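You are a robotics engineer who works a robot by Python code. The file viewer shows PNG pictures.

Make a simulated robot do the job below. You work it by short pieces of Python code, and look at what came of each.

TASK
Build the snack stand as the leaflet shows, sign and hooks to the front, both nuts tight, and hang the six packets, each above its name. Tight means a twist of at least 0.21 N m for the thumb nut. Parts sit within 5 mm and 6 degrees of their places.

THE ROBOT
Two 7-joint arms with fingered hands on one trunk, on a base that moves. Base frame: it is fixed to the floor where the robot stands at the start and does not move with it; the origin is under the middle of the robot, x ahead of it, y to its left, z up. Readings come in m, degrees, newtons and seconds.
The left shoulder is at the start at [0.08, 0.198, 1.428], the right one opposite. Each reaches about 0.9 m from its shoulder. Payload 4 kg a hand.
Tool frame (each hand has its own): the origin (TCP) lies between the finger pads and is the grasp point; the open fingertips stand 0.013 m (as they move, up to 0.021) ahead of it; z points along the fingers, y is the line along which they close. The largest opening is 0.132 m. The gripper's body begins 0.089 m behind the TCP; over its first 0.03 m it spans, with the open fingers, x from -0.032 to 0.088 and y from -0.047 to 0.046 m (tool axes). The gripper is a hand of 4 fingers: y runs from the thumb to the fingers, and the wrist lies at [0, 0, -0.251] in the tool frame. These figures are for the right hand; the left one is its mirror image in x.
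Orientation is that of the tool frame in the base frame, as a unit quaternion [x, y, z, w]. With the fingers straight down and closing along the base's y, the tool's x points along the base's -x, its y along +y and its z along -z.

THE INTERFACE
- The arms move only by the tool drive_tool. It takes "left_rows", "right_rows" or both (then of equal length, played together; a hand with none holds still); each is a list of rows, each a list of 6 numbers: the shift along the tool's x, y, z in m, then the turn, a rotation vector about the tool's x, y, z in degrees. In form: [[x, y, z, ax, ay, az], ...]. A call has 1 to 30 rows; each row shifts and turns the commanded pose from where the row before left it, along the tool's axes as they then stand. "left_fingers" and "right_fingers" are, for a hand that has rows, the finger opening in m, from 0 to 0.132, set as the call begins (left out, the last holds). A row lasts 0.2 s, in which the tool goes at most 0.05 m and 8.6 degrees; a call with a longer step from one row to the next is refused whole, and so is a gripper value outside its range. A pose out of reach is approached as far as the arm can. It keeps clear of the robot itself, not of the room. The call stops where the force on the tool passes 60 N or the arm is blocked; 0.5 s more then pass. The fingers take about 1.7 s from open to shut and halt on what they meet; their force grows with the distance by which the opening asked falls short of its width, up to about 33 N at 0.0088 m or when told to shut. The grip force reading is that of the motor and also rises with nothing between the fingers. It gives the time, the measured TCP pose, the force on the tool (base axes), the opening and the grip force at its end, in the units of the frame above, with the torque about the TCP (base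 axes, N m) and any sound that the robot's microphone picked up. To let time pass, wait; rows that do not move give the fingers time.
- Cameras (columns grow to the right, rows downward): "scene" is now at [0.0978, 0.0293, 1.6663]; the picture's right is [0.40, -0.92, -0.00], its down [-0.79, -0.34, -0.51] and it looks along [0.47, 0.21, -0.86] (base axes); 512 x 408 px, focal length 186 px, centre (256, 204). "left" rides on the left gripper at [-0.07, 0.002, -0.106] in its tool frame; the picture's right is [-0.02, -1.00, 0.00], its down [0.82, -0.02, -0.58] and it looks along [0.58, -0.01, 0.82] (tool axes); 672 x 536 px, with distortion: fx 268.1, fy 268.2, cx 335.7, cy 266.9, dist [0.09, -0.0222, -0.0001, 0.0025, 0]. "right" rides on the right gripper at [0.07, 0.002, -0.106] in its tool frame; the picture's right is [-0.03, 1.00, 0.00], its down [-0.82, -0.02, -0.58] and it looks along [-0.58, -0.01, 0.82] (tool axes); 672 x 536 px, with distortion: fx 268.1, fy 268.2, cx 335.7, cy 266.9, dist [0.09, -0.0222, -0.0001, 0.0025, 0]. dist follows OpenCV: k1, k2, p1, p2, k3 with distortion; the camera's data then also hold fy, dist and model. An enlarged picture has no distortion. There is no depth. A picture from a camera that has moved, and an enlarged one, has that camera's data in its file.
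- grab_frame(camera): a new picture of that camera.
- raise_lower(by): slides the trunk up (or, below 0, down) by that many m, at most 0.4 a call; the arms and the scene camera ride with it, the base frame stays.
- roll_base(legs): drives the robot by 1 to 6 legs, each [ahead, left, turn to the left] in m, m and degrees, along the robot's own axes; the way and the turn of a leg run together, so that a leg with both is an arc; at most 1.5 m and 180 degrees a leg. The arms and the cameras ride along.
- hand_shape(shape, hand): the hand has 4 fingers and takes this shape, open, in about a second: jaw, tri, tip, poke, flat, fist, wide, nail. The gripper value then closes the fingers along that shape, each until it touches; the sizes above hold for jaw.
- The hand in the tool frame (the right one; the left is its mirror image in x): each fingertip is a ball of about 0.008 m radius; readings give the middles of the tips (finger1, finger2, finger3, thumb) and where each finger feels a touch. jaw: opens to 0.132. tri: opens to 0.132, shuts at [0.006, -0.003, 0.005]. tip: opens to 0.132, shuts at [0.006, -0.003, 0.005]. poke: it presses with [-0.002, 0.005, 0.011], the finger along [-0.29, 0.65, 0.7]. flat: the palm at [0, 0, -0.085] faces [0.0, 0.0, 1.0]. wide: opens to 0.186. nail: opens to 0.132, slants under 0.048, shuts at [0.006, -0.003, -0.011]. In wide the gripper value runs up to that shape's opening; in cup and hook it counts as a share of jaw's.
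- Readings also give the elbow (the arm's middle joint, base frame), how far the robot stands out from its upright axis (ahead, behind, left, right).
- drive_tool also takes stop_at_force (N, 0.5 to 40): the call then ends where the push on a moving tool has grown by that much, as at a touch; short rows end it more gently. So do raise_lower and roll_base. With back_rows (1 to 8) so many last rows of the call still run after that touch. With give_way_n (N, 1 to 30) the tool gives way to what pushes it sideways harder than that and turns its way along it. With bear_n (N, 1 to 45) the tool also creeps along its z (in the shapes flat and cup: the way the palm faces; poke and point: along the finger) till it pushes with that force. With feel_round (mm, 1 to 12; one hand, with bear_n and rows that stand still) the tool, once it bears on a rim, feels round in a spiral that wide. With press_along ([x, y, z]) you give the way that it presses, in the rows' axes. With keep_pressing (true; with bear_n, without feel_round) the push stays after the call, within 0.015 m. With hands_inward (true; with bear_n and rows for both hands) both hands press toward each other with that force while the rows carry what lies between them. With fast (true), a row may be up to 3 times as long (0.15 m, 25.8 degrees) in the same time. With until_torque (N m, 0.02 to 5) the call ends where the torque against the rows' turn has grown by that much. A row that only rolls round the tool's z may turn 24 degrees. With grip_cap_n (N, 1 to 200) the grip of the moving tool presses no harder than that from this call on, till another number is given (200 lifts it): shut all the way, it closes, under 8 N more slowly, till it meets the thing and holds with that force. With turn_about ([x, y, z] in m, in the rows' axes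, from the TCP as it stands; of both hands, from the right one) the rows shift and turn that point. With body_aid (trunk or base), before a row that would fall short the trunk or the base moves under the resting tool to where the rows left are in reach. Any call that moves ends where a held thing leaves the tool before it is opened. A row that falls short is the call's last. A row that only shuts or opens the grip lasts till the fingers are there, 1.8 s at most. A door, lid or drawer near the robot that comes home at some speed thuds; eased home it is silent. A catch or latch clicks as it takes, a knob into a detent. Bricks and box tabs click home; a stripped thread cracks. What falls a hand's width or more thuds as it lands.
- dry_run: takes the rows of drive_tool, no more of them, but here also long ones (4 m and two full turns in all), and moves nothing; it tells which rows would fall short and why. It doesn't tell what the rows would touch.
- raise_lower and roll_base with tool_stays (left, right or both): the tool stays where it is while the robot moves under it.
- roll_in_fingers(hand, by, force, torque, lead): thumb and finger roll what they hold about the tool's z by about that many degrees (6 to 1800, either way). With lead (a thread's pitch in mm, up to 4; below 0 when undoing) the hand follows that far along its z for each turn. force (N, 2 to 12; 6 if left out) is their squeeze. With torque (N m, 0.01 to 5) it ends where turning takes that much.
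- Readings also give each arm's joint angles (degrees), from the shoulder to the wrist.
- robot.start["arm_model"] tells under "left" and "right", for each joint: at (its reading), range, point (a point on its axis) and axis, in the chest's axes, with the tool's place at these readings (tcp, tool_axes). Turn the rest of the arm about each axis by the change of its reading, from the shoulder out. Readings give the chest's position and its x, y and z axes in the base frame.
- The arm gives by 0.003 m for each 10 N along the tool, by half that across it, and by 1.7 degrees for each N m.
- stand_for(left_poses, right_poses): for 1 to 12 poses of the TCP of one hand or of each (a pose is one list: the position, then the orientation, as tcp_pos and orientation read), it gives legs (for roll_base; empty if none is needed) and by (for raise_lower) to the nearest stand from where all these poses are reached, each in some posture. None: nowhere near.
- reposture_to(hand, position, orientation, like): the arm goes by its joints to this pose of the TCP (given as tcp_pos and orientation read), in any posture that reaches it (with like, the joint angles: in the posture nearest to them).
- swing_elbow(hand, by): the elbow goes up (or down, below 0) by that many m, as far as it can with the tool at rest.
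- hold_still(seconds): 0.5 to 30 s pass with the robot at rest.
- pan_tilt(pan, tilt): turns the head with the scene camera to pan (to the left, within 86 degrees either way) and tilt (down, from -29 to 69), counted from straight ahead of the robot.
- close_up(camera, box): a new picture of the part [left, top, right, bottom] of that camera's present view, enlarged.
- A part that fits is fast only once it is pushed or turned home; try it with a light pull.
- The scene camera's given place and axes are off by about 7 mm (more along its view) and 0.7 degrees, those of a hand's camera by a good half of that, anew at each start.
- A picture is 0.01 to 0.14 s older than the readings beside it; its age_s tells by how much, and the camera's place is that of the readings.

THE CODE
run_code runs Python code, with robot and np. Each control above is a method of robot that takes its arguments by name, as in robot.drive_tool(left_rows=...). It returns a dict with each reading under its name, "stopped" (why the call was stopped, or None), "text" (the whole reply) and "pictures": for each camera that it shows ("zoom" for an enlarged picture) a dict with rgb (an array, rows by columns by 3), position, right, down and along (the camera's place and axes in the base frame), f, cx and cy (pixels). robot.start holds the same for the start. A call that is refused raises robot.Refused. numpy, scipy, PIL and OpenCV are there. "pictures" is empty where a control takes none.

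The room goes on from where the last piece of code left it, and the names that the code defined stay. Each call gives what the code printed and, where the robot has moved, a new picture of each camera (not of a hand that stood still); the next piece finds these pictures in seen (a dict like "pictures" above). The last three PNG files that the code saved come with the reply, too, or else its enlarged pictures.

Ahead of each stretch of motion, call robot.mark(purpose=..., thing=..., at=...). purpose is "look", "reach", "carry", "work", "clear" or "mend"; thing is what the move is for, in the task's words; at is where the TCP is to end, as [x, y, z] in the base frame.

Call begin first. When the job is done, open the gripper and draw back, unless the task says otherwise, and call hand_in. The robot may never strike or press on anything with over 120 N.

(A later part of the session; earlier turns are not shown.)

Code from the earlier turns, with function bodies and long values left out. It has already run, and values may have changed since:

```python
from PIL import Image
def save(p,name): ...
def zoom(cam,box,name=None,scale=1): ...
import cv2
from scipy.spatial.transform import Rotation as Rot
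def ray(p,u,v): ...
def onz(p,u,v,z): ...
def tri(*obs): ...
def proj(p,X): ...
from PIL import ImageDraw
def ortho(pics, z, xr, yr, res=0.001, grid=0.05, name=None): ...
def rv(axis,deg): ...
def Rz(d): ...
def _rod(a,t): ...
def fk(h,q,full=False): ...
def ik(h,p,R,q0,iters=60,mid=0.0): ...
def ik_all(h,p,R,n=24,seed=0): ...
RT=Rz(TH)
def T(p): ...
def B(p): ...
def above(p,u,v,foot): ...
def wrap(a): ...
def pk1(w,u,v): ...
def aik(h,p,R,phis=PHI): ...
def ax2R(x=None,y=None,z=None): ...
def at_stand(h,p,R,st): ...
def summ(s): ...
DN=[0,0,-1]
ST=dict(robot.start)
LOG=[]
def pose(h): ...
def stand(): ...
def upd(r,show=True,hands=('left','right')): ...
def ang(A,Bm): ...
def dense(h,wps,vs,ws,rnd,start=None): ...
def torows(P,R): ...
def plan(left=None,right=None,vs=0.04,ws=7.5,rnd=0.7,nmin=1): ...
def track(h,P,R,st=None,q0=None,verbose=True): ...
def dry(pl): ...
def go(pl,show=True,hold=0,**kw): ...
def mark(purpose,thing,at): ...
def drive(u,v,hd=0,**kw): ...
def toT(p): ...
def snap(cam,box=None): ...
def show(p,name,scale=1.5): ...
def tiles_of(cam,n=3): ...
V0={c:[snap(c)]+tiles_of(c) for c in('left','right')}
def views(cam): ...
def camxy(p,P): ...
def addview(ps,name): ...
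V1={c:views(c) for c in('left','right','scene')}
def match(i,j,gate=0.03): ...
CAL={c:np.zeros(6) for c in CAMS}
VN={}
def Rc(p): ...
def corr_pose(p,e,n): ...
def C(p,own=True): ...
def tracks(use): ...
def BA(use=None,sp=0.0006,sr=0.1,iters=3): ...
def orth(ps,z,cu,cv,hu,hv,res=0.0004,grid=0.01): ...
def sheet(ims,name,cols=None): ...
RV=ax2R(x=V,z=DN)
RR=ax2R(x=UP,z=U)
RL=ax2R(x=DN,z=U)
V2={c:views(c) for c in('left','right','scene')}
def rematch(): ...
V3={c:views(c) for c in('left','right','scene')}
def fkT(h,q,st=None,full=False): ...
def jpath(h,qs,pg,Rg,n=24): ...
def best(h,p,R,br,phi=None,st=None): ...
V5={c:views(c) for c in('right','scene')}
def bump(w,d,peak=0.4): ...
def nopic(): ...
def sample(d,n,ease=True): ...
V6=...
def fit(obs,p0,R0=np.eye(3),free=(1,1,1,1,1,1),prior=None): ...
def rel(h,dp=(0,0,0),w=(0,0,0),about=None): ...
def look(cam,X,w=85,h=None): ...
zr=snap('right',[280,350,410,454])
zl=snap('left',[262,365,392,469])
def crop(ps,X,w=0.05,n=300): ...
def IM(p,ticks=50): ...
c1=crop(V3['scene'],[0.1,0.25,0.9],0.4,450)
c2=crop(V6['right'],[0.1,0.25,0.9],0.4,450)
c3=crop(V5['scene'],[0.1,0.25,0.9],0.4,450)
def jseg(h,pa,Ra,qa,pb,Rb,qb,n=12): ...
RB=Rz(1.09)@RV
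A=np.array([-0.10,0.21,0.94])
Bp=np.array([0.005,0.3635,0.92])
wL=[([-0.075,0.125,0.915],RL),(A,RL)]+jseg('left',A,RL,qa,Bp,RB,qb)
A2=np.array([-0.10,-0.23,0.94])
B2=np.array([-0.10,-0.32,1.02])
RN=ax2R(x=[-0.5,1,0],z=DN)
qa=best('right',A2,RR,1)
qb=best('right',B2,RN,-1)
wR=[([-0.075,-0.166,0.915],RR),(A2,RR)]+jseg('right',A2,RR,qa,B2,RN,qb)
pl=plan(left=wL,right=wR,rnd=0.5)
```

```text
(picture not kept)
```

```python
def flat(w,i0,f):
    "blend the positions from index i0 on toward the straight line"
    a=np.array(w[i0][0]); b=np.array(w[-1][0]); n=len(w)-1-i0
    return w[:i0+1]+[((1-f)*np.array(w[i0+k][0])+f*(a+(b-a)*k/n),w[i0+k][1]) for k in range(1,n+1)]
wL2=flat(wL,1,0.7); wR2=flat(wR,1,0.7)
mark('clear','posts',[-0.075,0.125,0.915])
r=upd(robot.drive_tool(left_rows=[[0]*6],right_rows=[[0]*6],left_fingers=0.042,right_fingers=0.042))
pl=plan(left=wL2,right=wR2,rnd=0.5)
for h in pl: print(h,[np.round(p,2).tolist() for p in pl[h][0][::2]])
r=dry(pl)
if 'every row is in reach' in r['text']:
    mark('reach','rail',[0.0108,0.3635,0.765]); r=go(pl)
nopic()
```

```text
t 33.7 stopped: None stand [-0.606 -0.02   0.127  1.42 ]
  left [-0.0034  0.1257  0.9112] x [ 0.003  0.007 -1.   ] z [ 1.    -0.003  0.003] F [-0.  -0.6  0.2] M [ 0.01 -0.01  0.07] w 0.0424 gf 0.1 q [-11 -15  33  38   8  41  64] elb [-0.486  0.168  1.108]
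  right [-0.0065 -0.1655  0.9084] x [-0.001  0.     1.   ] z [ 1.    -0.008  0.001] F [-0.8  0.1 -0.4] M [0.02 0.03 0.02] w 0.0422 gf 0.0 q [-11  -1  -4  68  15  34  60] elb [-0.508 -0.214  1.082]
  extra {'left_mean force': [-0.29, -0.22, 0.32], 'right_mean force': [-0.15, 0.08, 0.32], "left joints allow a turn about the tool's z of": [230.0, -110.0], "right joints allow a turn about the tool's z of": [110.0, -230.0]}
left [[-0.0, 0.13, 0.91], [-0.06, 0.13, 0.91], [-0.09, 0.18, 0.93], [-0.09, 0.22, 0.93], [-0.07, 0.24, 0.92], [-0.06, 0.26, 0.91], [-0.04, 0.28, 0.9], [-0.03, 0.3, 0.9], [-0.02, 0.31, 0.9], [-0.01, 0.33, 0.9], [-0.01, 0.34, 0.9], [-0.0, 0.35, 0.91], [0.0, 0.36, 0.92], [0.01, 0.36, 0.92]]
right [[-0.01, -0.17, 0.91], [-0.06, -0.17, 0.92], [-0.1, -0.22, 0.94], [-0.09, -0.24, 0.94], [-0.08, -0.25, 0.94], [-0.08, -0.26, 0.94], [-0.08, -0.27, 0.94], [-0.08, -0.28, 0.95], [-0.08, -0.28, 0.96], [-0.08, -0.29, 0.97], [-0.09, -0.3, 0.98], [-0.09, -0.3, 1.0], [-0.1, -0.31, 1.01], [-0.1, -0.32, 1.02]]
left ok, least margin 19 at 6 end q [  19   39   12   38   34 -108   16] phi [-40, -40, -40, -40, -40, -40, -36, -32, -20, -20, -16, -12, -8, -8, -4, -4, -4, -4, -4, -4, -4, -4, -4, -8, -8, -8]
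right ok, least margin 17 at 7 end q [  14   -9   71   47   54 -140   14] phi [-36, -36, -36, -36, -36, -32, -28, -20, -16, -12, -8, -4, 0, 4, 8, 12, 12, 12, 12, 12, 12, 12, 12, 12, 12, 12]
26 rows; dry: left hand would fall short: row 12, 13, 14, 15, 16, 17, 18, 19, 20, 21, 22, 23, 24, 25 (row 12: joint 3 at its end (1 is at the shoulder); short by 0.011 m and 7.0 degrees; another posture of the arm reaches the last pose; with body_aid the robot looks for a place from which the rows are in reach)
right hand would fall short: row 10, 11, 12, 13, 14, 15, 16, 17, 18, 19, 20, 21, 22, 23, 24, 25, 26 (row 10: joint 3 at its end (1 is at the shoulder); short by 0.005 m and 7.0 degrees; another posture of the arm reaches the last pose; with body_aid the robot looks for a place from which the rows are
at 34 s; pictures: scene, right, left, z.png
```

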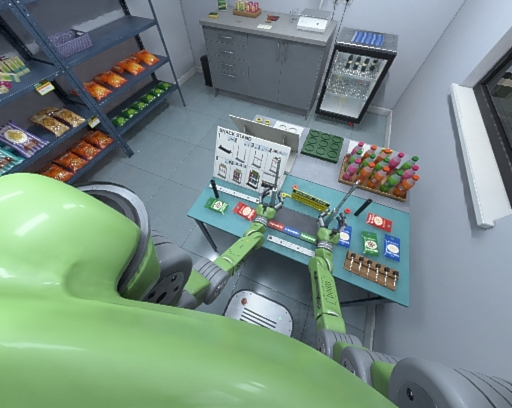

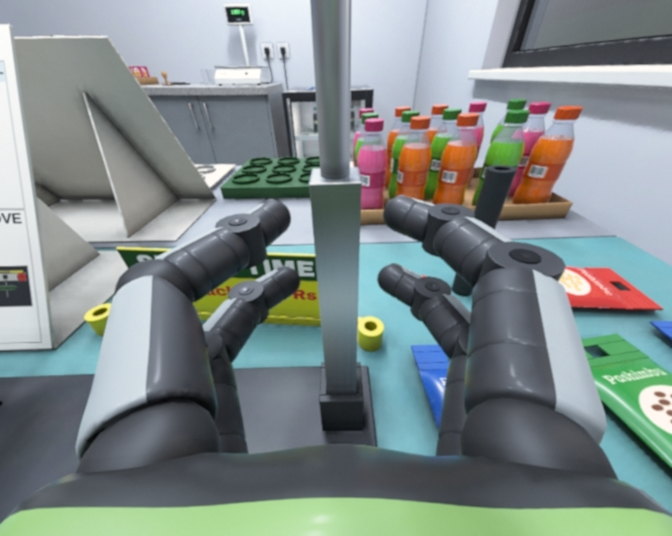

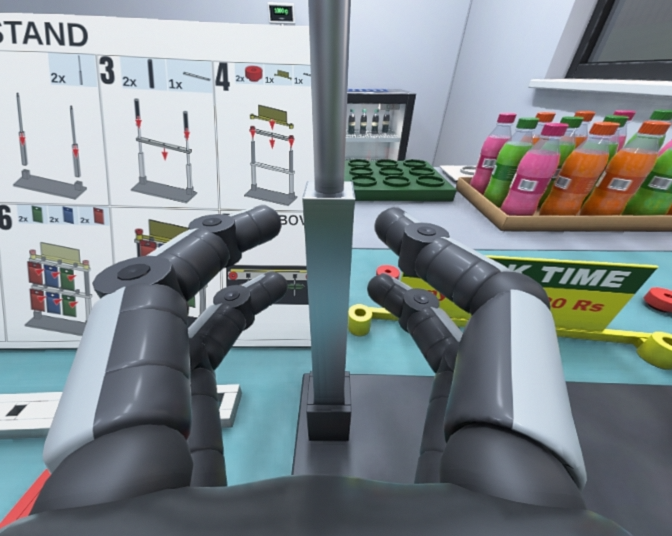

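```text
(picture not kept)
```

```python
def okdry(h,w,**kw):
    pl=plan(**{h:w},**kw); rows=torows(*pl[h])
    if len(rows)>30: return False,pl,'too long %d'%len(rows)
    t=robot.dry_run(**{h+'_rows':rows})['text']; return 'every row is in reach' in t,pl,t[:170]
Bp=np.array([0.005,0.3635,0.905])
for f in(0,0.2,0.4):
  for zA in(0.94,0.98):
    A=np.array([-0.10,0.21,zA]); w=[([-0.075,0.125,0.925],RL),(A,RL)]+jseg('left',A,RL,best('left',A,RL,1),Bp,RB,best('left',Bp,RB,-1))
    ok,pl,t=okdry('left',flat(w,1,f),rnd=0.5); print('L',f,zA,ok,pl['left'][0][:,2].min().round(3),t[:60])
    A2=np.array([-0.10,-0.23,zA]); w=[([-0.075,-0.166,0.925],RR),(A2,RR)]+jseg('right',A2,RR,best('right',A2,RR,1),B2,RN,best('right',B2,RN,-1))
    ok,pl,t=okdry('right',flat(w,1,f),rnd=0.5); print('R',f,zA,ok,pl['right'][0][:,2].min().round(3),t[:60])
nopic()
```

```text
L 0 0.94 True 0.814 every row is in reach
left fingertips at the last pose, as n
R 0 0.94 True 0.876 every row is in reach
right fingertips at the last pose, as 
L 0 0.98 True 0.829 every row is in reach
left fingertips at the last pose, as n
R 0 0.98 True 0.895 every row is in reach
right fingertips at the last pose, as 
L 0.2 0.94 True 0.835 every row is in reach
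left fingertips at the last pose, as n
R 0.2 0.94 True 0.895 every row is in reach
right fingertips at the last pose, as 
L 0.2 0.98 True 0.85 every row is in reach
left fingertips at the last pose, as n
R 0.2 0.98 True 0.908 every row is in reach
right fingertips at the last pose, as 
L 0.4 0.94 True 0.856 every row is in reach
left fingertips at the last pose, as n
R 0.4 0.94 True 0.908 every row is in reach
right fingertips at the last pose, as 
L 0.4 0.98 True 0.87 every row is in reach
left fingertips at the last pose, as n
R 0.4 0.98 True 0.908 every row is in reach
right fingertips at the last pose, as
at 34 s; pictures: scene, z.png
```

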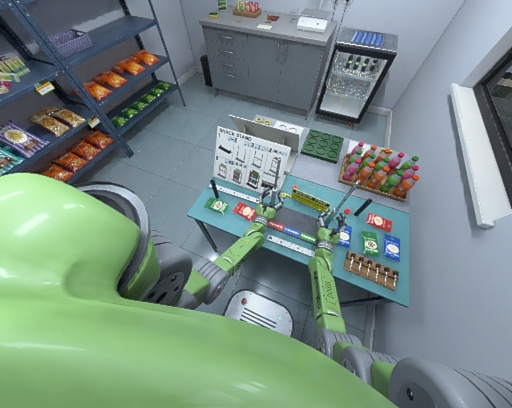

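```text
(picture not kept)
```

```python
A=np.array([-0.10,0.21,0.98]); wL=flat([([-0.075,0.125,0.925],RL),(A,RL)]+jseg('left',A,RL,best('left',A,RL,1),Bp,RB,best('left',Bp,RB,-1)),1,0.3)
A2=np.array([-0.10,-0.23,0.98]); wR=flat([([-0.075,-0.166,0.925],RR),(A2,RR)]+jseg('right',A2,RR,best('right',A2,RR,1),B2,RN,best('right',B2,RN,-1)),1,0.3)
pl=plan(left=wL,right=wR,rnd=0.5)
def ok(pl):
    rows={h+'_rows':torows(*v)[:30] for h,v in pl.items()}; t=robot.dry_run(**rows)['text']; g='every row is in reach' in t
    if not g: print('DRY:',t[:700])
    return g
assert ok(pl)
mark('reach','rail',[0.0108,0.3635,0.765]); r=go(pl)
V7={c:views(c) for c in('left','right','scene')}
for c in V7: addview(V7[c],c+'7')
r=upd(robot.raise_lower(by=-0.115))
V8={c:views(c) for c in('left',)}
nopic()
```

```text
t 40.6 stopped: None stand [-0.603 -0.02   0.127  1.417]
  left [0.0041 0.363  0.9045] x [-0.019  1.    -0.001] z [-0.002 -0.001 -1.   ] F [-0.2 -0.4  0. ] M [-0.05 -0.01  0.  ] w 0.0424 gf 0.1 q [  19   36   22   26   31 -101   13] elb [-0.28   0.265  1.222]
  right [-0.0986 -0.322   1.0203] x [-0.443  0.897  0.004] z [ 0.001  0.004 -1.   ] F [-0.4  0.7 -0.7] M [ 0.02 -0.02  0.01] w 0.0423 gf 0.2 q [  14   -4   57   62   65 -153   24] elb [-0.388 -0.252  1.179]
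  extra {"left joints allow a turn about the tool's z of": [180.0, -160.0], "right joints allow a turn about the tool's z of": [170.0, -200.0]}
t 42.5 stopped: None stand [-0.605 -0.019  0.127  1.303]
  left [0.0052 0.3629 0.7876] x [-0.019  1.    -0.003] z [-0.    -0.003 -1.   ] F [-0.6 -0.3 -0.1] M [-0.01  0.01 -0.01] w 0.0424 gf 0.1 q [  19   37   20   26   31 -101   13] elb [-0.282  0.266  1.11 ]
  right [-0.1001 -0.3204  0.9067] x [-0.443  0.897  0.004] z [ 0.001  0.004 -1.   ] F [-0.2 -0.4  0.1] M [ 0.03 -0.01 -0.02] w 0.0423 gf 0.1 q [  14   -4   56   62   65 -154   25] elb [-0.387 -0.252  1.063]
at 43 s; pictures: scene, right, left, z.png
```

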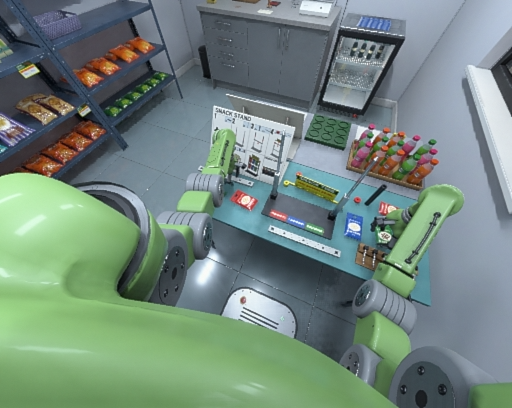

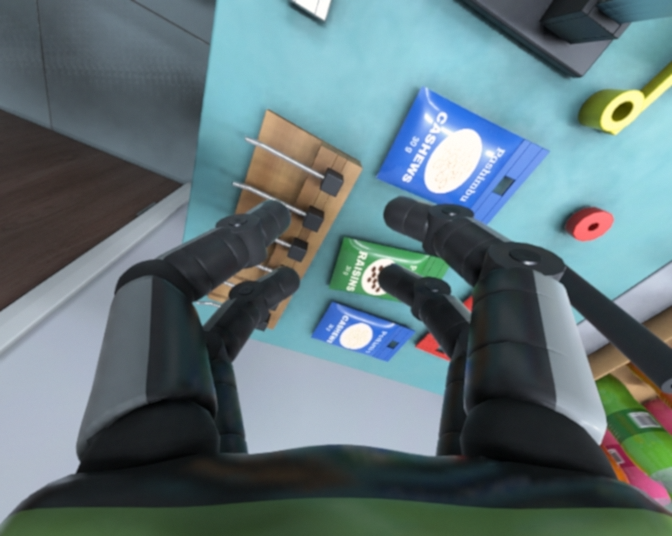

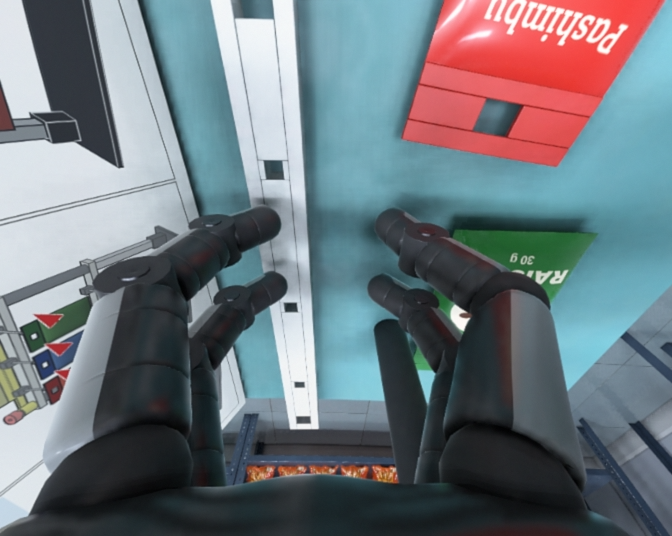

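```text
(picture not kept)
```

```python
sc=views('scene')
sheet([orth(v,0.765,-0.03,0.33,0.12,0.24,0.0008,0.02) for v in (V5['scene'],V7['scene'],sc,V7['left'],V8['left'],V6['scene'])],'a.png',2)
print(V8['left'][0]['position'],V7['left'][0]['position'])
```

```text
[0.009  0.2936 0.8964] [0.0076 0.2947 1.0097]
at 43 s; pictures: a.png
```

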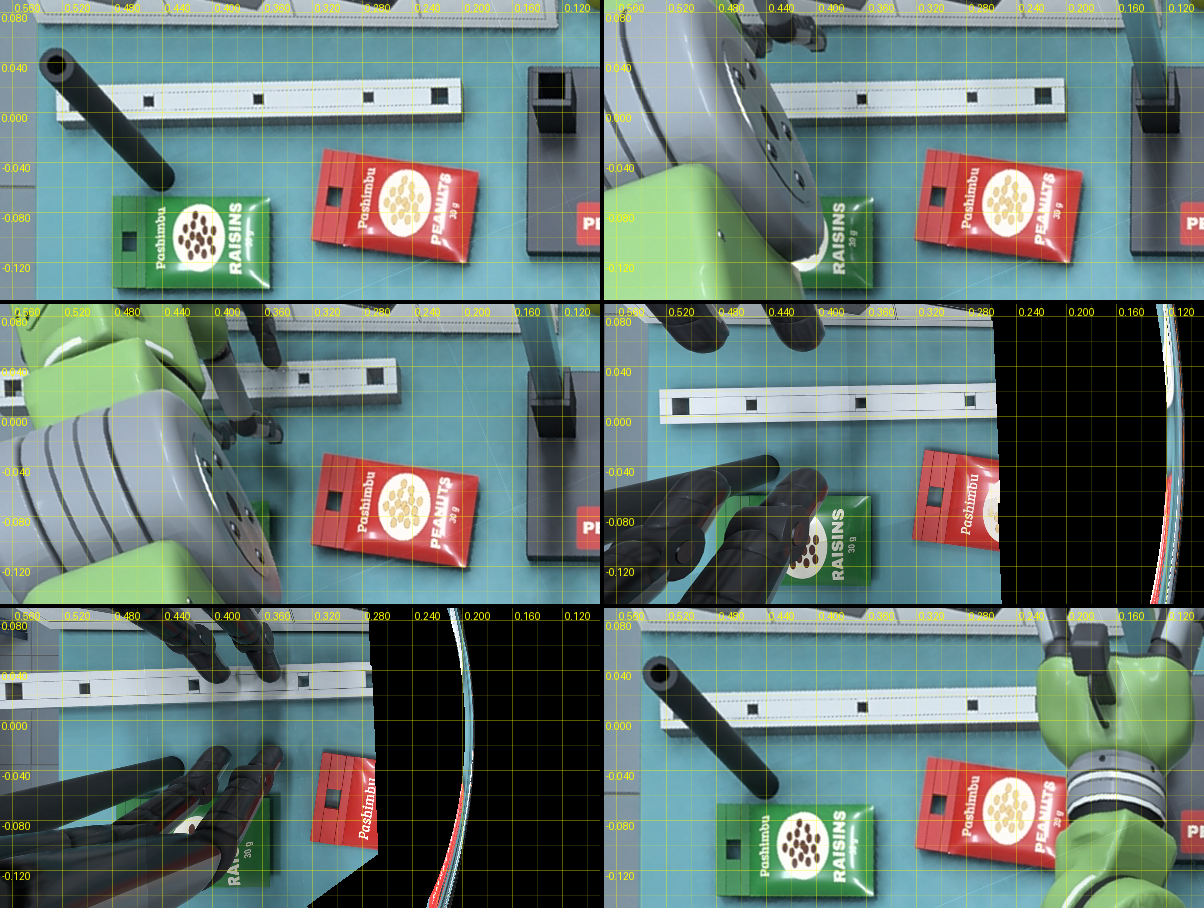

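```python
V8={c:views(c) for c in('left',)}
f=C(V8['left'][0]); p,R=pose('left')
def onplane(pic,u,v,P,n):
    o,d=ray(pic,u,v); return o+d*((P-o)@n)/(d@n)
for nm,uv,x in[('mid joint',(128,272),-0.028),('outer mid',(90,292),-0.018),('outer base',(44,455),-0.018),('distal joint',(213,222),-0.027),('outer distal',(178,235),-0.018),('R mid',(517,287),-0.028),('R outer',(553,305),-0.018),('R base',(597,465),-0.018)]:
    print(nm,R.T@(onplane(f,*uv,p+x*R[:,0],R[:,0])-p))
sheet([orth(V8['left'],0.765,0.03,0.44,0.04,0.15,0.00025),orth(sc,0.765,0.03,0.40,0.04,0.15,0.00025)],'a.png',1)
sheet([orth(v,0.900,-0.052,0.452,0.025,0.025,0.00015) for v in (V1['scene'],V3['scene'],V5['scene'],V0['scene'])]+[orth(v,0.90,0.15,-0.317,0.025,0.025,0.00015) for v in (V2['right'],V3['scene'],V5['scene'],V0['scene'])],'c.png',4)
```

```text
mid joint [-0.028   0.0517 -0.0479]
outer mid [-0.018   0.068  -0.0445]
outer base [-0.018   0.0456 -0.0858]
distal joint [-0.027   0.0424 -0.0149]
outer distal [-0.018   0.0601 -0.0094]
R mid [-0.028  -0.0502 -0.0512]
R outer [-0.018  -0.0665 -0.0467]
R base [-0.018  -0.0476 -0.0864]
at 43 s; pictures: a.png, c.png
```

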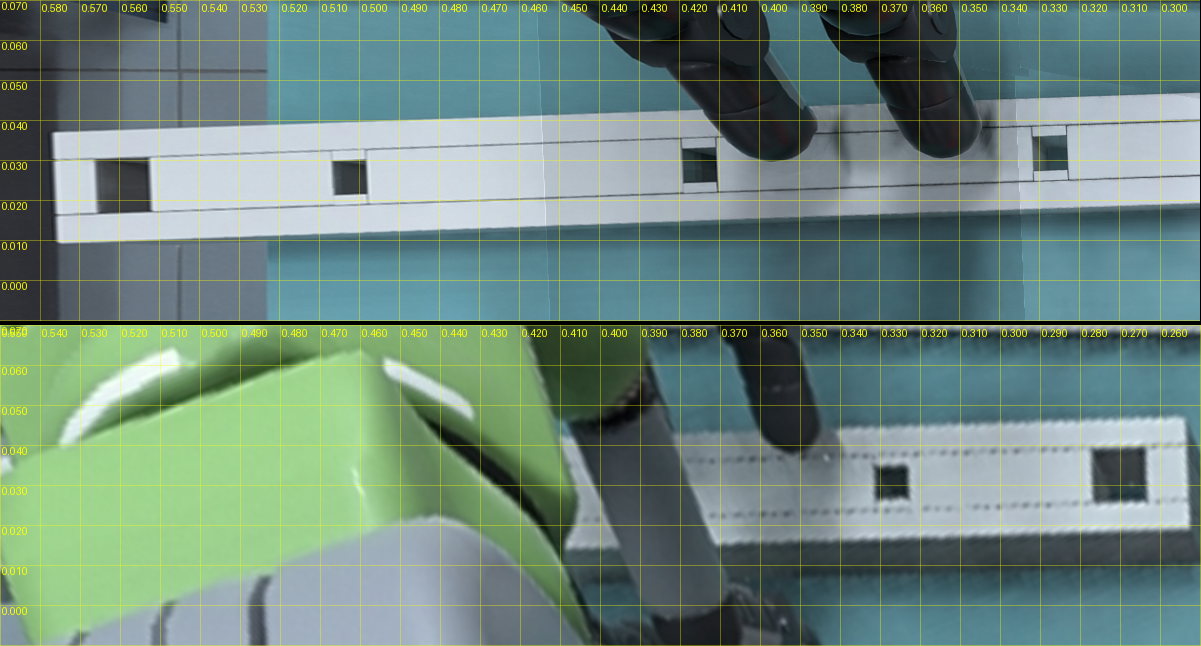

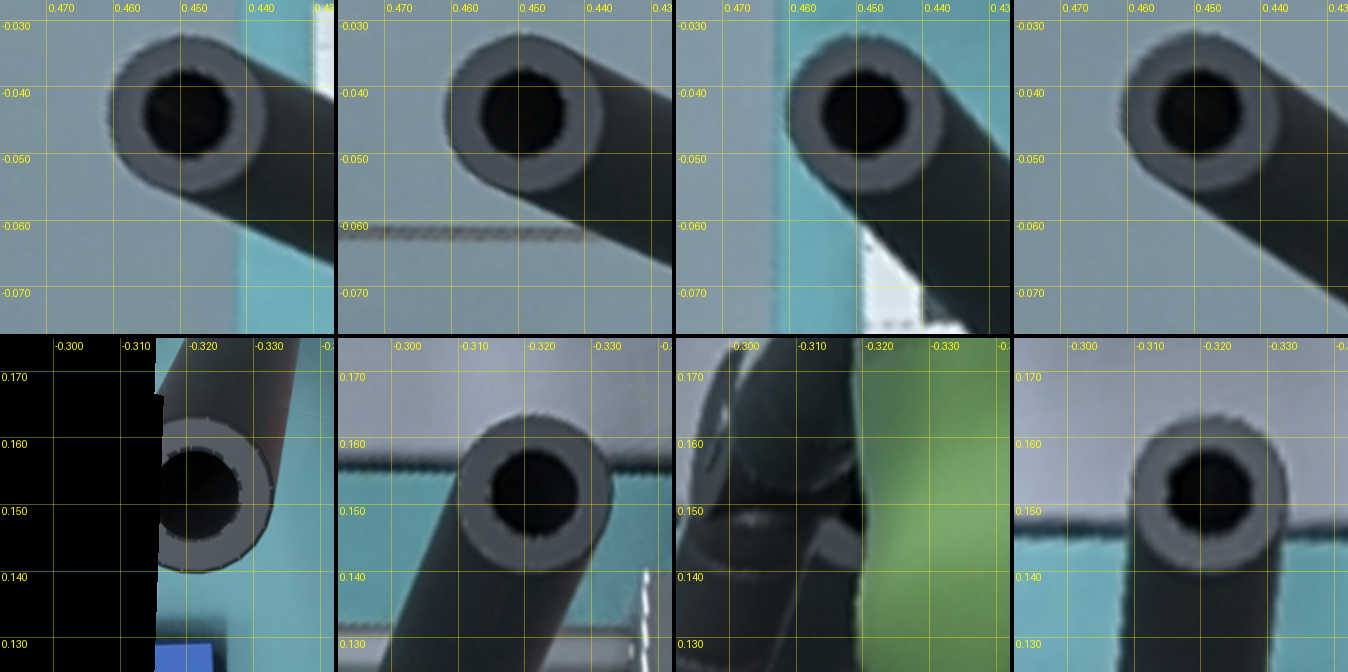

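```python
MT={}
for h in('left','right'):
    L={p['key']:p for p in LOG if p['cam']==h}.values(); ts=[];rs=[]
    for p in L:
        s=p['st']; R=RT.T@Rot.from_quat(s[h+'_orientation']).as_matrix(); ts.append(R.T@(p['position']-T(s[h+'_tcp_pos']))); rs.append(R.T@Rc(p))
    Rm=Rot.from_matrix(rs).mean(); MT[h]=(np.mean(ts,0),Rm.as_matrix()); print(h,len(ts),np.mean(ts,0),np.std(ts,0),np.degrees((Rm.inv()*Rot.from_matrix(rs)).as_rotvec()).std(0))
def tcp_of(p):
    "tool pose that belongs to this hand picture (own noise correction included)"
    o,Rr=corr_pose(p,np.zeros(6),VN.get(p['key'],np.zeros(6))); t,Rm=MT[p['cam']]; R=Rr@Rm.T; return o-R@t,R
def via(pic,wps):
    "turn waypoints measured in a hand picture into waypoints relative to the present reading"
    h=pic['cam']; pp,Rp=tcp_of(pic); p0,R0=pose(h); return [(p0+np.array(p)-pp,(R@Rp.T)@R0 if R is not None else None) for p,R in wps]
print(tcp_of(V8['left'][0]),pose('left'))
```

```text
left 10 [-0.0702  0.0018 -0.107 ] [0.0009 0.0007 0.001 ] [0.0725 0.0785 0.0781]
right 10 [ 0.07    0.0012 -0.1066] [0.0011 0.0011 0.001 ] [0.049  0.0719 0.0652]
(array([0.0056, 0.3636, 0.7893]), array([[-0.0218,  0.9998, -0.    ],
       [ 0.9998,  0.0218, -0.0015],
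       [-0.0015, -0.    , -1.    ]])) (array([0.0052, 0.3629, 0.7876]), array([[-0.0193,  0.9998, -0.0002],
       [ 0.9998,  0.0193, -0.0028],
       [-0.0028, -0.0003, -1.    ]]))
at 43 s; pictures: none, as the robot has not moved
```

```python
MT['left']=(np.array([-0.07,0.0017,-0.1065]),MT['left'][1]); MT['right']=(np.array([0.07,0.0017,-0.1065]),MT['right'][1])
RB=Rz(2.02)@RV
mark('reach','rail',[0.0293,0.400,0.7655])
pl=plan(left=via(V8['left'][0],[([0.0293,0.400,0.786],RB),([0.0293,0.400,0.7655],RB)]),vs=0.012,rnd=0.25)
r=go(pl,left_fingers=0.039,stop_at_force=4)
a=snap('left',[216,130,436,330]); show(a,'a.png',1)
```

```text
t 44.5 stopped: None stand [-0.604 -0.018  0.127  1.299]
  left [0.0247 0.3944 0.7861] x [-0.029  1.    -0.004] z [-0.002 -0.004 -1.   ] F [-0.  -1.2 -0.4] M [-0.01  0.   -0.01] w 0.0401 gf 0.0 q [ 21  63  -5  15  25 -87   5] elb [-0.238  0.291  1.164]
  extra {'left hand out of reach, approached as far as the arm can': 'row 4 (row 4: the arm is stretched; short by 0.005 m and 0.0 degrees)', "left joints allow a turn about the tool's z of": [170.0, -160.0]}
at 45 s; pictures: scene, left, a.png
```

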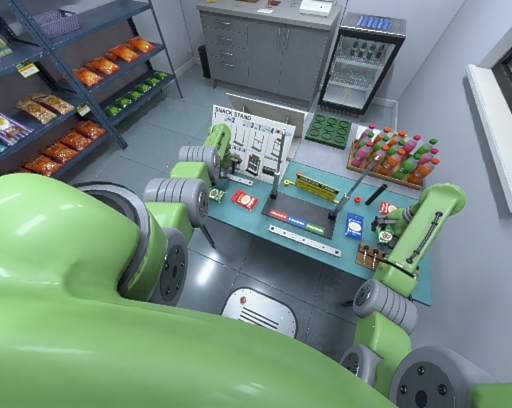

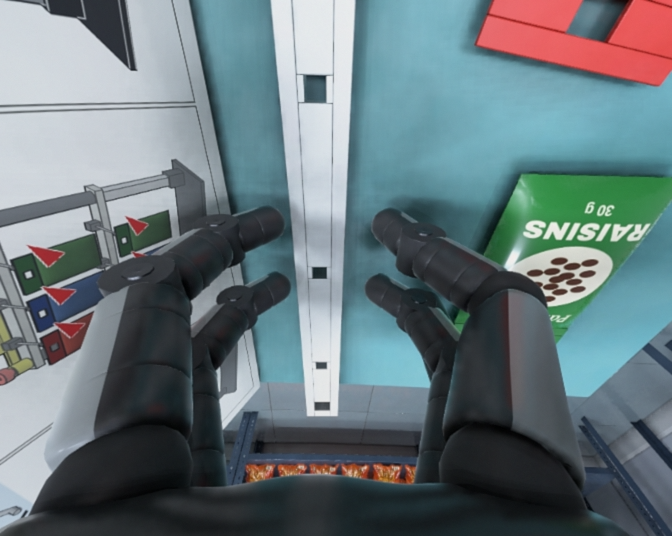

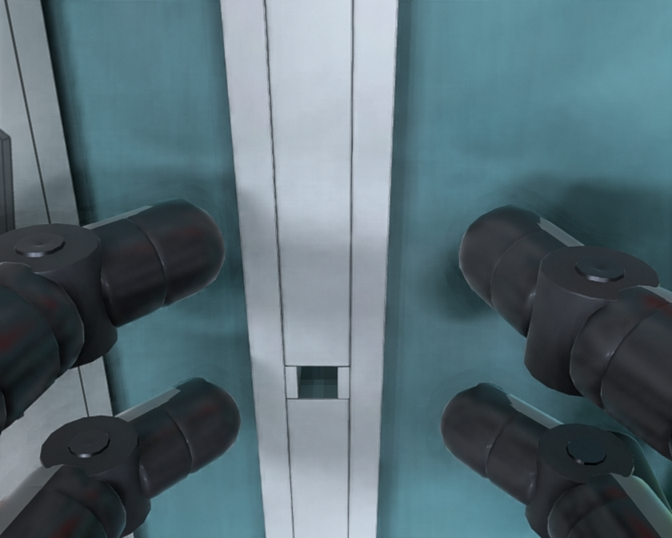

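```python
st=stand(); st[3]-=0.08
print(summ(at_stand('right',*pose('right'),st)),summ(at_stand('left',[0.0293,0.400,0.7655],RB,st)))
r=upd(robot.raise_lower(by=-0.08,tool_stays='both'))
V8={c:views(c) for c in('left',)}
print(tcp_of(V8['left'][0])[0])
sheet([orth(V8['left'],0.765,0.03,0.44,0.04,0.15,0.00025)],'a.png',1)
```

```text
+[16..20]m5 -[16..20]m5  +[-16..-8]m18 -[-16..-8]m27
t 47.5 stopped: None stand [-0.603 -0.021  0.127  1.276]
  left [0.0231 0.394  0.7869] x [-0.029  1.    -0.004] z [-0.002 -0.004 -1.   ] F [0. 0. 0.] M [ 0.03 -0.03 -0.01] w 0.0401 gf 0.0 q [  21   54   -1   32   32 -102   12] elb [-0.259  0.287  1.103]
  right [-0.0996 -0.3211  0.9067] x [-0.443  0.897  0.002] z [ 0.002  0.003 -1.   ] F [-0.1  0.2 -0.9] M [-0.01 -0.03  0.05] w 0.0423 gf 0.0 q [  14   -4   63   59   71 -160   31] elb [-0.381 -0.254  1.053]
  extra {'right hand out of reach, approached as far as the arm can': 'row 1'}
[0.0235 0.3939 0.7877]
at 48 s; pictures: scene, a.png
```

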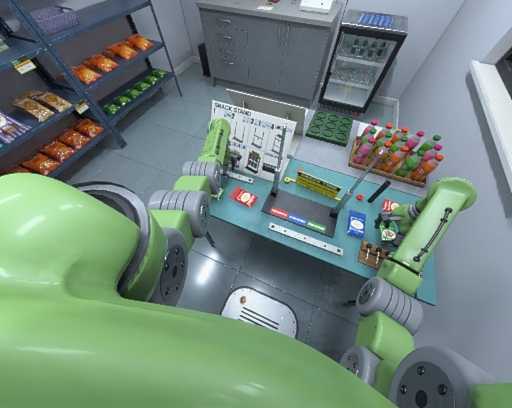

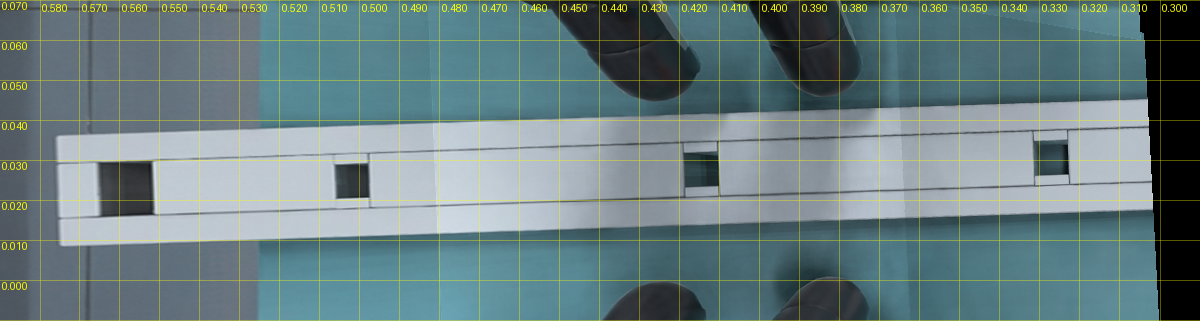

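```python
sheet([orth(v,0.79,-0.085,-0.43,0.06,0.125,0.0004) for v in (V1['right'],V0['right'],V6['scene'],V2['scene'])],'a.png',2)
```

```text
at 48 s; pictures: a.png
```

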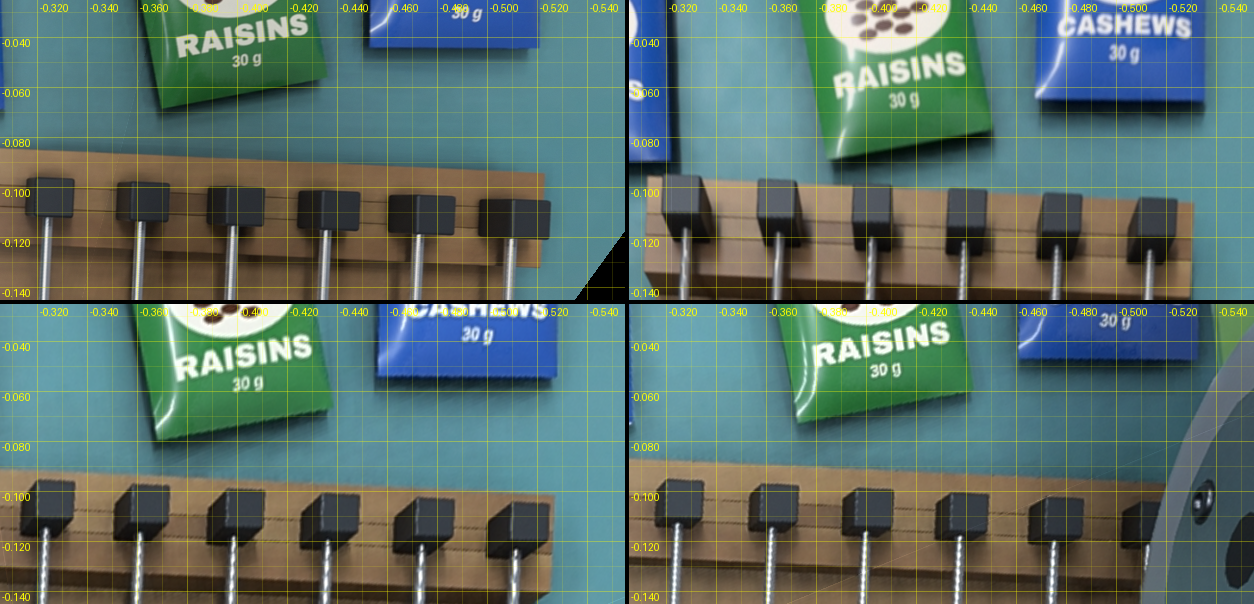

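```python
r=upd(robot.raise_lower(by=-0.05,tool_stays='left'))
pic=snap('left'); t=[pic]+[snap('left',[226,y,426,y+160]) for y in(0,150,300)]
print(tcp_of(pic)[0])
sheet([orth(t,0.765,0.03,0.44,0.04,0.15,0.00025)],'a.png',1)
```

```text
t 49.0 stopped: None stand [-0.605 -0.02   0.127  1.23 ]
  left [0.0225 0.394  0.7881] x [-0.029  1.    -0.004] z [-0.002 -0.004 -1.   ] F [-0.3  0.3 -0.6] M [ 0.    0.   -0.05] w 0.0401 gf 0.0 q [  21   49    4   42   40 -117   20] elb [-0.266  0.282  1.049]
  right [-0.0994 -0.3203  0.8578] x [-0.443  0.897  0.004] z [ 0.001  0.004 -1.   ] F [-0.1 -0.3  0.5] M [0.   0.01 0.  ] w 0.0423 gf 0.1 q [  14   -4   61   60   72 -161   31] elb [-0.382 -0.253  1.003]
[0.0246 0.395  0.788 ]
at 49 s; pictures: scene, right, a.png
```

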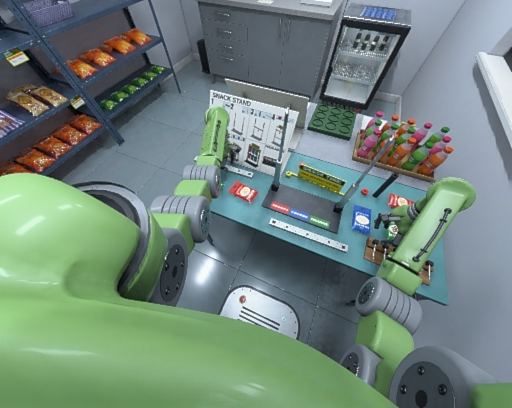

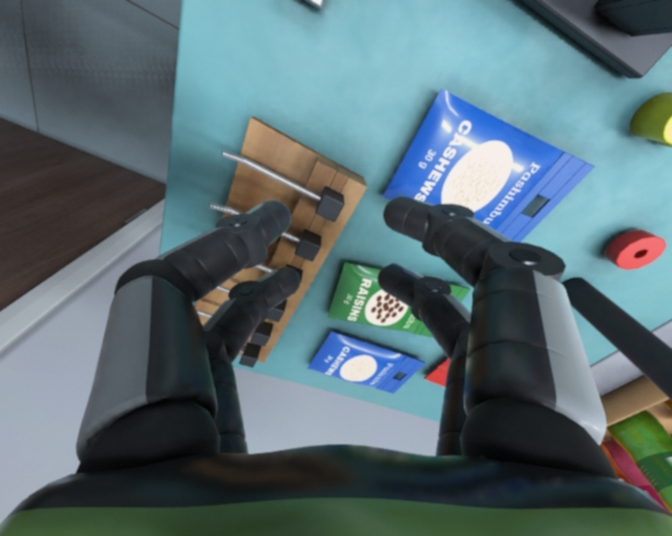

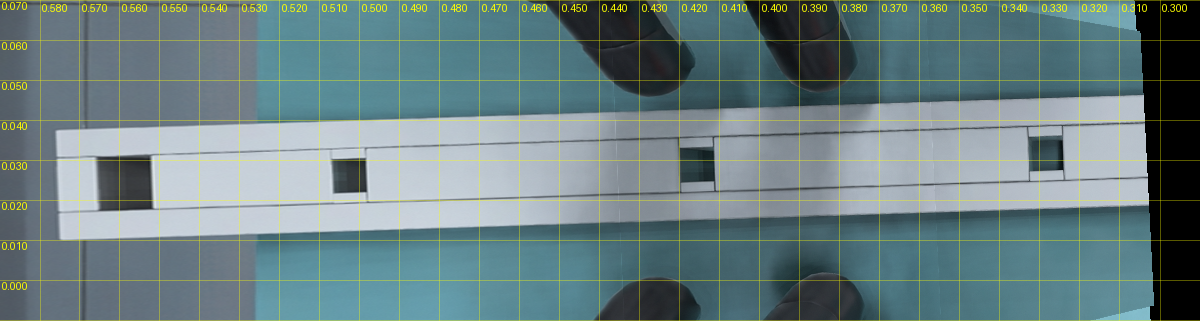

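```python
pl=plan(left=via(pic,[([0.0295,0.400,0.781],RB),([0.0295,0.400,0.7645],RB)]),vs=0.007,rnd=0.25); assert ok(pl)
r=go(pl,stop_at_force=4)
def grip(h,w=0.0,**kw): return upd(robot.drive_tool(**{h+'_rows':[[0]*6],h+'_fingers':w},**kw),hands=(h,))
if not r['stopped']:
    r=grip('left'); print(ST['left_fingertips'])
a=snap('left',[216,130,436,330]); show(a,'a.png',1)
```

```text
t 50.6 stopped: None stand [-0.605 -0.02   0.127  1.23 ]
  left [0.0284 0.3982 0.7651] x [-0.039  0.999  0.001] z [ 0.007  0.001 -1.   ] F [1.  0.1 3.1] M [-0.03 -0.06 -0.02] w 0.0401 gf 0.1 q [  22   54   -1   37   35 -108   15] elb [-0.259  0.285  1.057]
  extra {'left_touch': [[-0.0183, 0.0264, 0.0137], None, [0.018, -0.0264, 0.0141], None], "left joints allow a turn about the tool's z of": [180.0, -160.0]}
t 51.5 stopped: None stand [-0.605 -0.02   0.127  1.23 ]
  left [0.0284 0.3984 0.7653] x [-0.039  0.999  0.003] z [ 0.007  0.004 -1.   ] F [0.1 0.6 3.3] M [-0.02 -0.01  0.04] w 0.0259 gf 4.6 q [  22   54   -1   37   35 -108   15] elb [-0.259  0.284  1.056]
  extra {'left_mean force': [0.41, 0.32, 2.57], 'left_touch': [[-0.0183, 0.0179, 0.0114], [0.0183, 0.017, 0.0093], [0.0181, -0.0138, 0.0053], [-0.0191, -0.0178, 0.01]], 'right_mean force': [-0.42, 0.23, -0.03], "left joints allow a turn about the tool's z of": [180.0, -160.0]}
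[[-0.018, 0.0213, 0.005], [0.0184, 0.0216, 0.0046], [0.0182, -0.0206, 0.0042], [-0.019, -0.0209, 0.0053]]
at 52 s; pictures: scene, left, a.png
```

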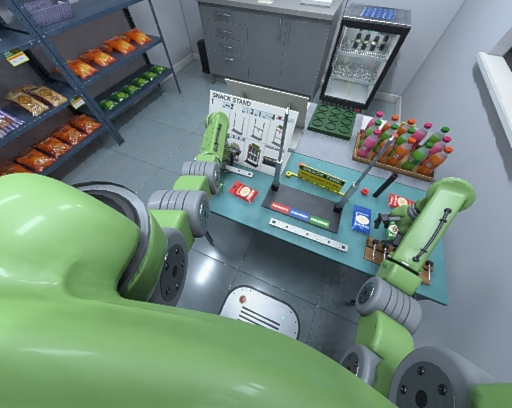

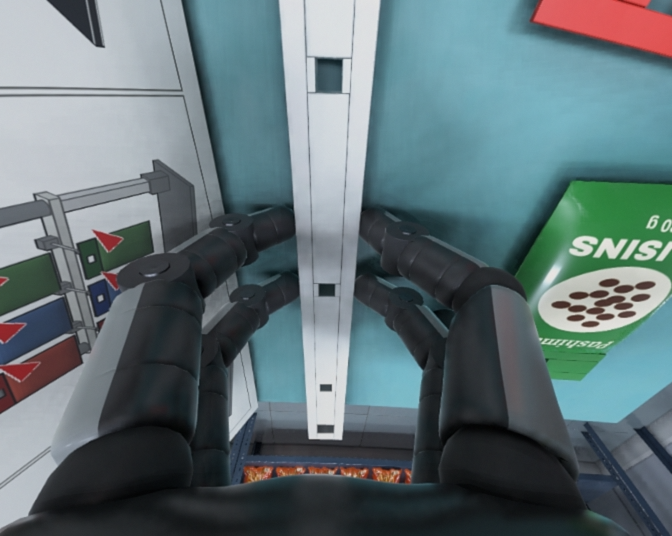

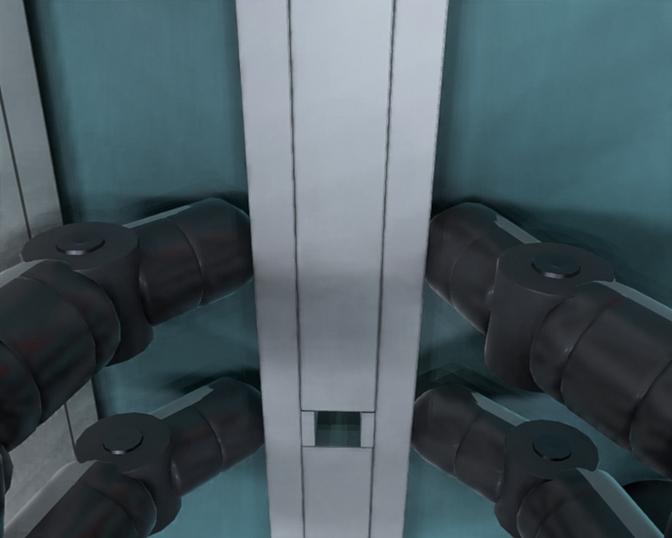

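```python
def grip(h,w=0.0,n=3,**kw): return upd(robot.drive_tool(**{h+'_rows':[[0]*6]*n,h+'_fingers':w},**kw),hands=(h,))
TIP={'right':np.array([-0.0032,-0.1656,1.159]),'left':np.array([-0.0008,0.1236,1.159])}
lo={k:look('scene',TIP[k],40) for k in TIP}
r=grip('left',n=1)
assert ST['left_gripper_force']>25
mark('carry','rail',[-0.002,-0.036,0.96])
r=upd(robot.raise_lower(by=0.195))
hi={k:look('scene',TIP[k],40) for k in TIP}
cs=[crop(d[k],TIP[k]-[0,0,0.008],0.045) for k in('left','right') for d in(lo,hi)]
sheet([IM(c) for c in cs],'a.png',4)
```

```text
t 52.8 stopped: None stand [-0.605 -0.02   0.132  1.23 ]
  left [0.0288 0.3982 0.7636] x [-0.039  0.999  0.001] z [ 0.007  0.001 -1.   ] F [-0.2  0.7  1.1] M [-0.02 -0.05  0.05] w 0.0244 gf 33.4 q [  22   54   -1   37   35 -108   15] elb [-0.26   0.284  1.052]
  extra {'left_mean force': [-0.42, 0.12, 1.39], 'left_touch': [[-0.0177, 0.0147, 0.0053], [0.0176, 0.0145, 0.0043], [0.0184, -0.0142, 0.0039], [-0.019, -0.014, 0.0049]], 'right_mean force': [-0.16, -0.11, -0.19], "left joints allow a turn about the tool's z of": [180.0, -160.0]}
t 55.7 stopped: None stand [-0.604 -0.019  0.127  1.421]
  left [0.0288 0.3973 0.9564] x [-0.039  0.999  0.001] z [ 0.004  0.001 -1.   ] F [-0.4  0.5 -1.1] M [0.   0.02 0.  ] w 0.0244 gf 33.1 q [  22   51    5   34   35 -108   15] elb [-0.261  0.284  1.251]
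  right [-0.0987 -0.3208  1.0524] x [-0.443  0.897  0.004] z [ 0.001  0.004 -1.   ] F [ 0.5 -0.4  0.2] M [ 0.02 -0.    0.  ] w 0.0423 gf 0.0 q [  14   -4   63   58   71 -160   31] elb [-0.384 -0.255  1.198]
  extra {'left_touch': [[-0.0179, 0.0144, 0.0046], [0.0179, 0.0141, 0.0043], [0.0177, -0.0136, 0.0045], [-0.0186, -0.0128, 0.0044]]}
at 56 s; pictures: scene, right, left, a.png
```

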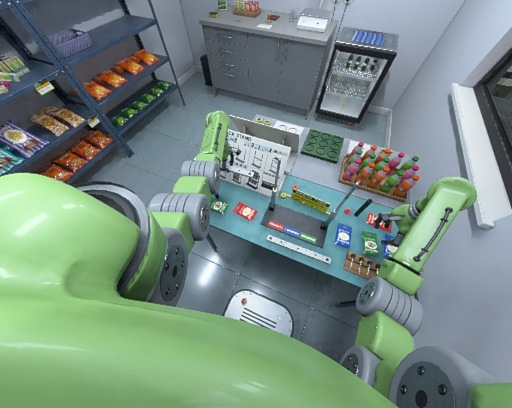

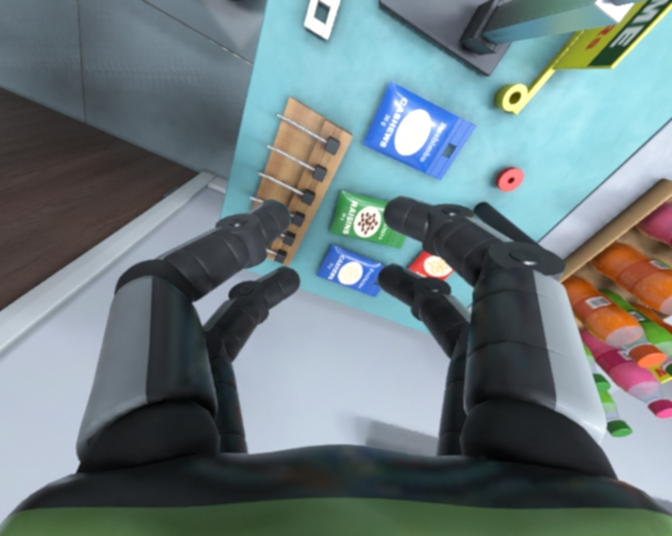

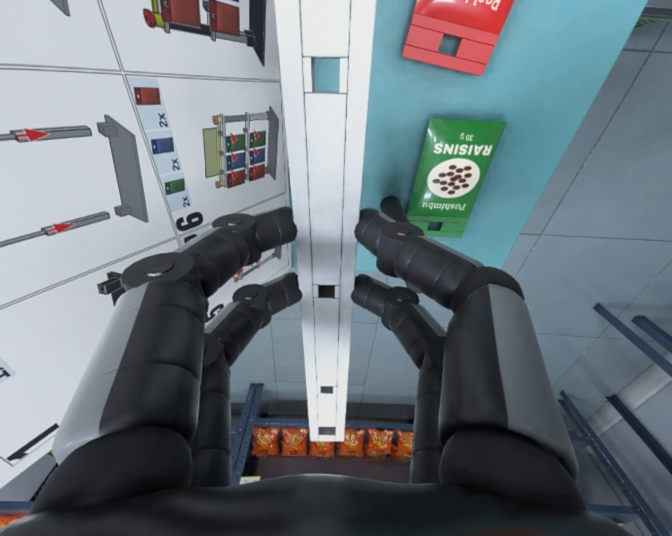

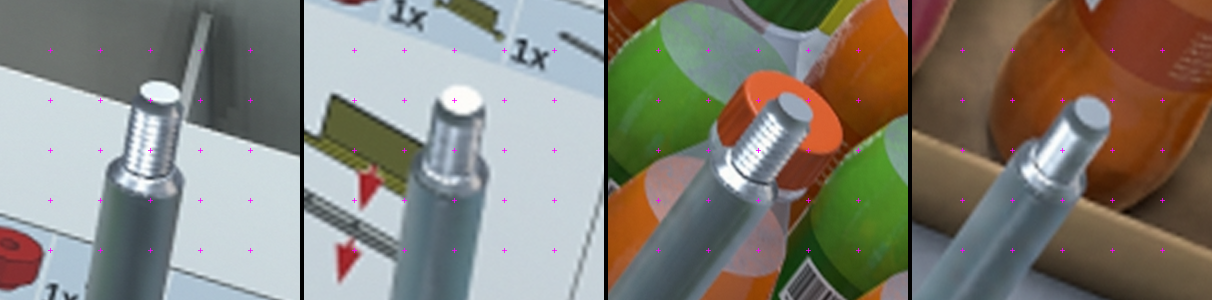

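```python
tl=tri((cs[0],159,93),(cs[1],156,98)); tr_=tri((cs[2],186,105),(cs[3],179,108)); print(tl,tr_)
print([onz(c,u,v,1.159) for c,u,v in((cs[0],159,93),(cs[1],156,98),(cs[2],186,105),(cs[3],179,108))])
pic=snap('left'); t=[pic]+[snap('left',[256,y,396,y+112]) for y in(20,235,345)]
pp,Rp=tcp_of(pic); print(pp,Rp)
sheet([orth(t,pp[2]-0.0005,pp[0],pp[1]+0.05,0.022,0.135,0.0002)],'b.png',1)
```

```text
(array([0.0014, 0.1243, 1.1598]), [0.0001, 0.0001]) (array([-0.0019, -0.1662,  1.1602]), [0.0002, 0.0002])
[array([0.0026, 0.1245, 1.159 ]), array([0.0021, 0.1246, 1.159 ]), array([-0.   , -0.167,  1.159]), array([-0.0006, -0.1664,  1.159 ])]
[0.0298 0.3982 0.9573] [[-0.038   0.9993  0.004 ]
 [ 0.9993  0.038  -0.0007]
 [-0.0008  0.004  -1.    ]]
at 56 s; pictures: b.png
```

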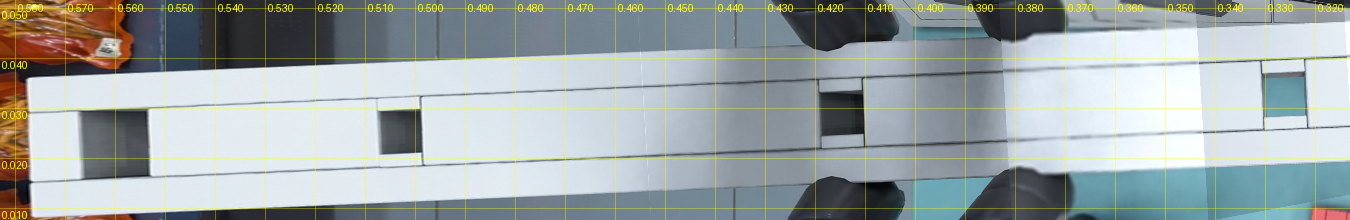

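```python
Rt=Rz(-3.04)@Rp
mark('carry','rail',[-0.0005,-0.0377,0.958])
pl=plan(left=via(pic,[([0.015,0.36,1.20],None),([0.002,0.20,1.215],Rt),([-0.0005,-0.0377,1.205],Rt),([-0.0005,-0.0377,1.178],Rt)]),rnd=0.5)
P=pl['left'][0]; print(np.round(P[:,1:],3).tolist()); assert ok(pl)
r=go(pl)
hi={k:look('scene',TIP[k],40) for k in TIP}; pic=snap('left'); z1=look('left',TIP['left'],80)
sheet([IM(crop(hi[k],TIP[k]+[0,0,0.005],0.06,450),0) for k in('left','right')]+[IM(crop(z1,TIP['left']+[0,0,0.01],0.05,450),0)],'a.png')
```

```text
[[0.397, 0.956], [0.394, 0.977], [0.388, 1.015], [0.382, 1.052], [0.376, 1.09], [0.37, 1.127], [0.364, 1.165], [0.35, 1.194], [0.318, 1.203], [0.28, 1.206], [0.242, 1.21], [0.205, 1.213], [0.167, 1.213], [0.129, 1.211], [0.09, 1.209], [0.052, 1.208], [0.014, 1.206], [-0.021, 1.202], [-0.036, 1.188], [-0.039, 1.177]]
t 60.5 stopped: None stand [-0.603 -0.022  0.127  1.42 ]
  left [-0.0022 -0.0405  1.1787] x [0.02  1.    0.003] z [ 0.003  0.003 -1.   ] F [-0.4 -0.4 -0.9] M [-0.05  0.02  0.04] w 0.0244 gf 32.7 q [ -23   40   58   15   59 -147   81] elb [-0.281  0.076  1.346]
  extra {'left_touch': [[-0.018, 0.0147, 0.0039], [0.018, 0.014, 0.0039], [0.0178, -0.014, 0.0042], [-0.0196, -0.0131, 0.0038]], "left joints allow a turn about the tool's z of": [260.0, -100.0]}
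at 61 s; pictures: scene, left, a.png
```

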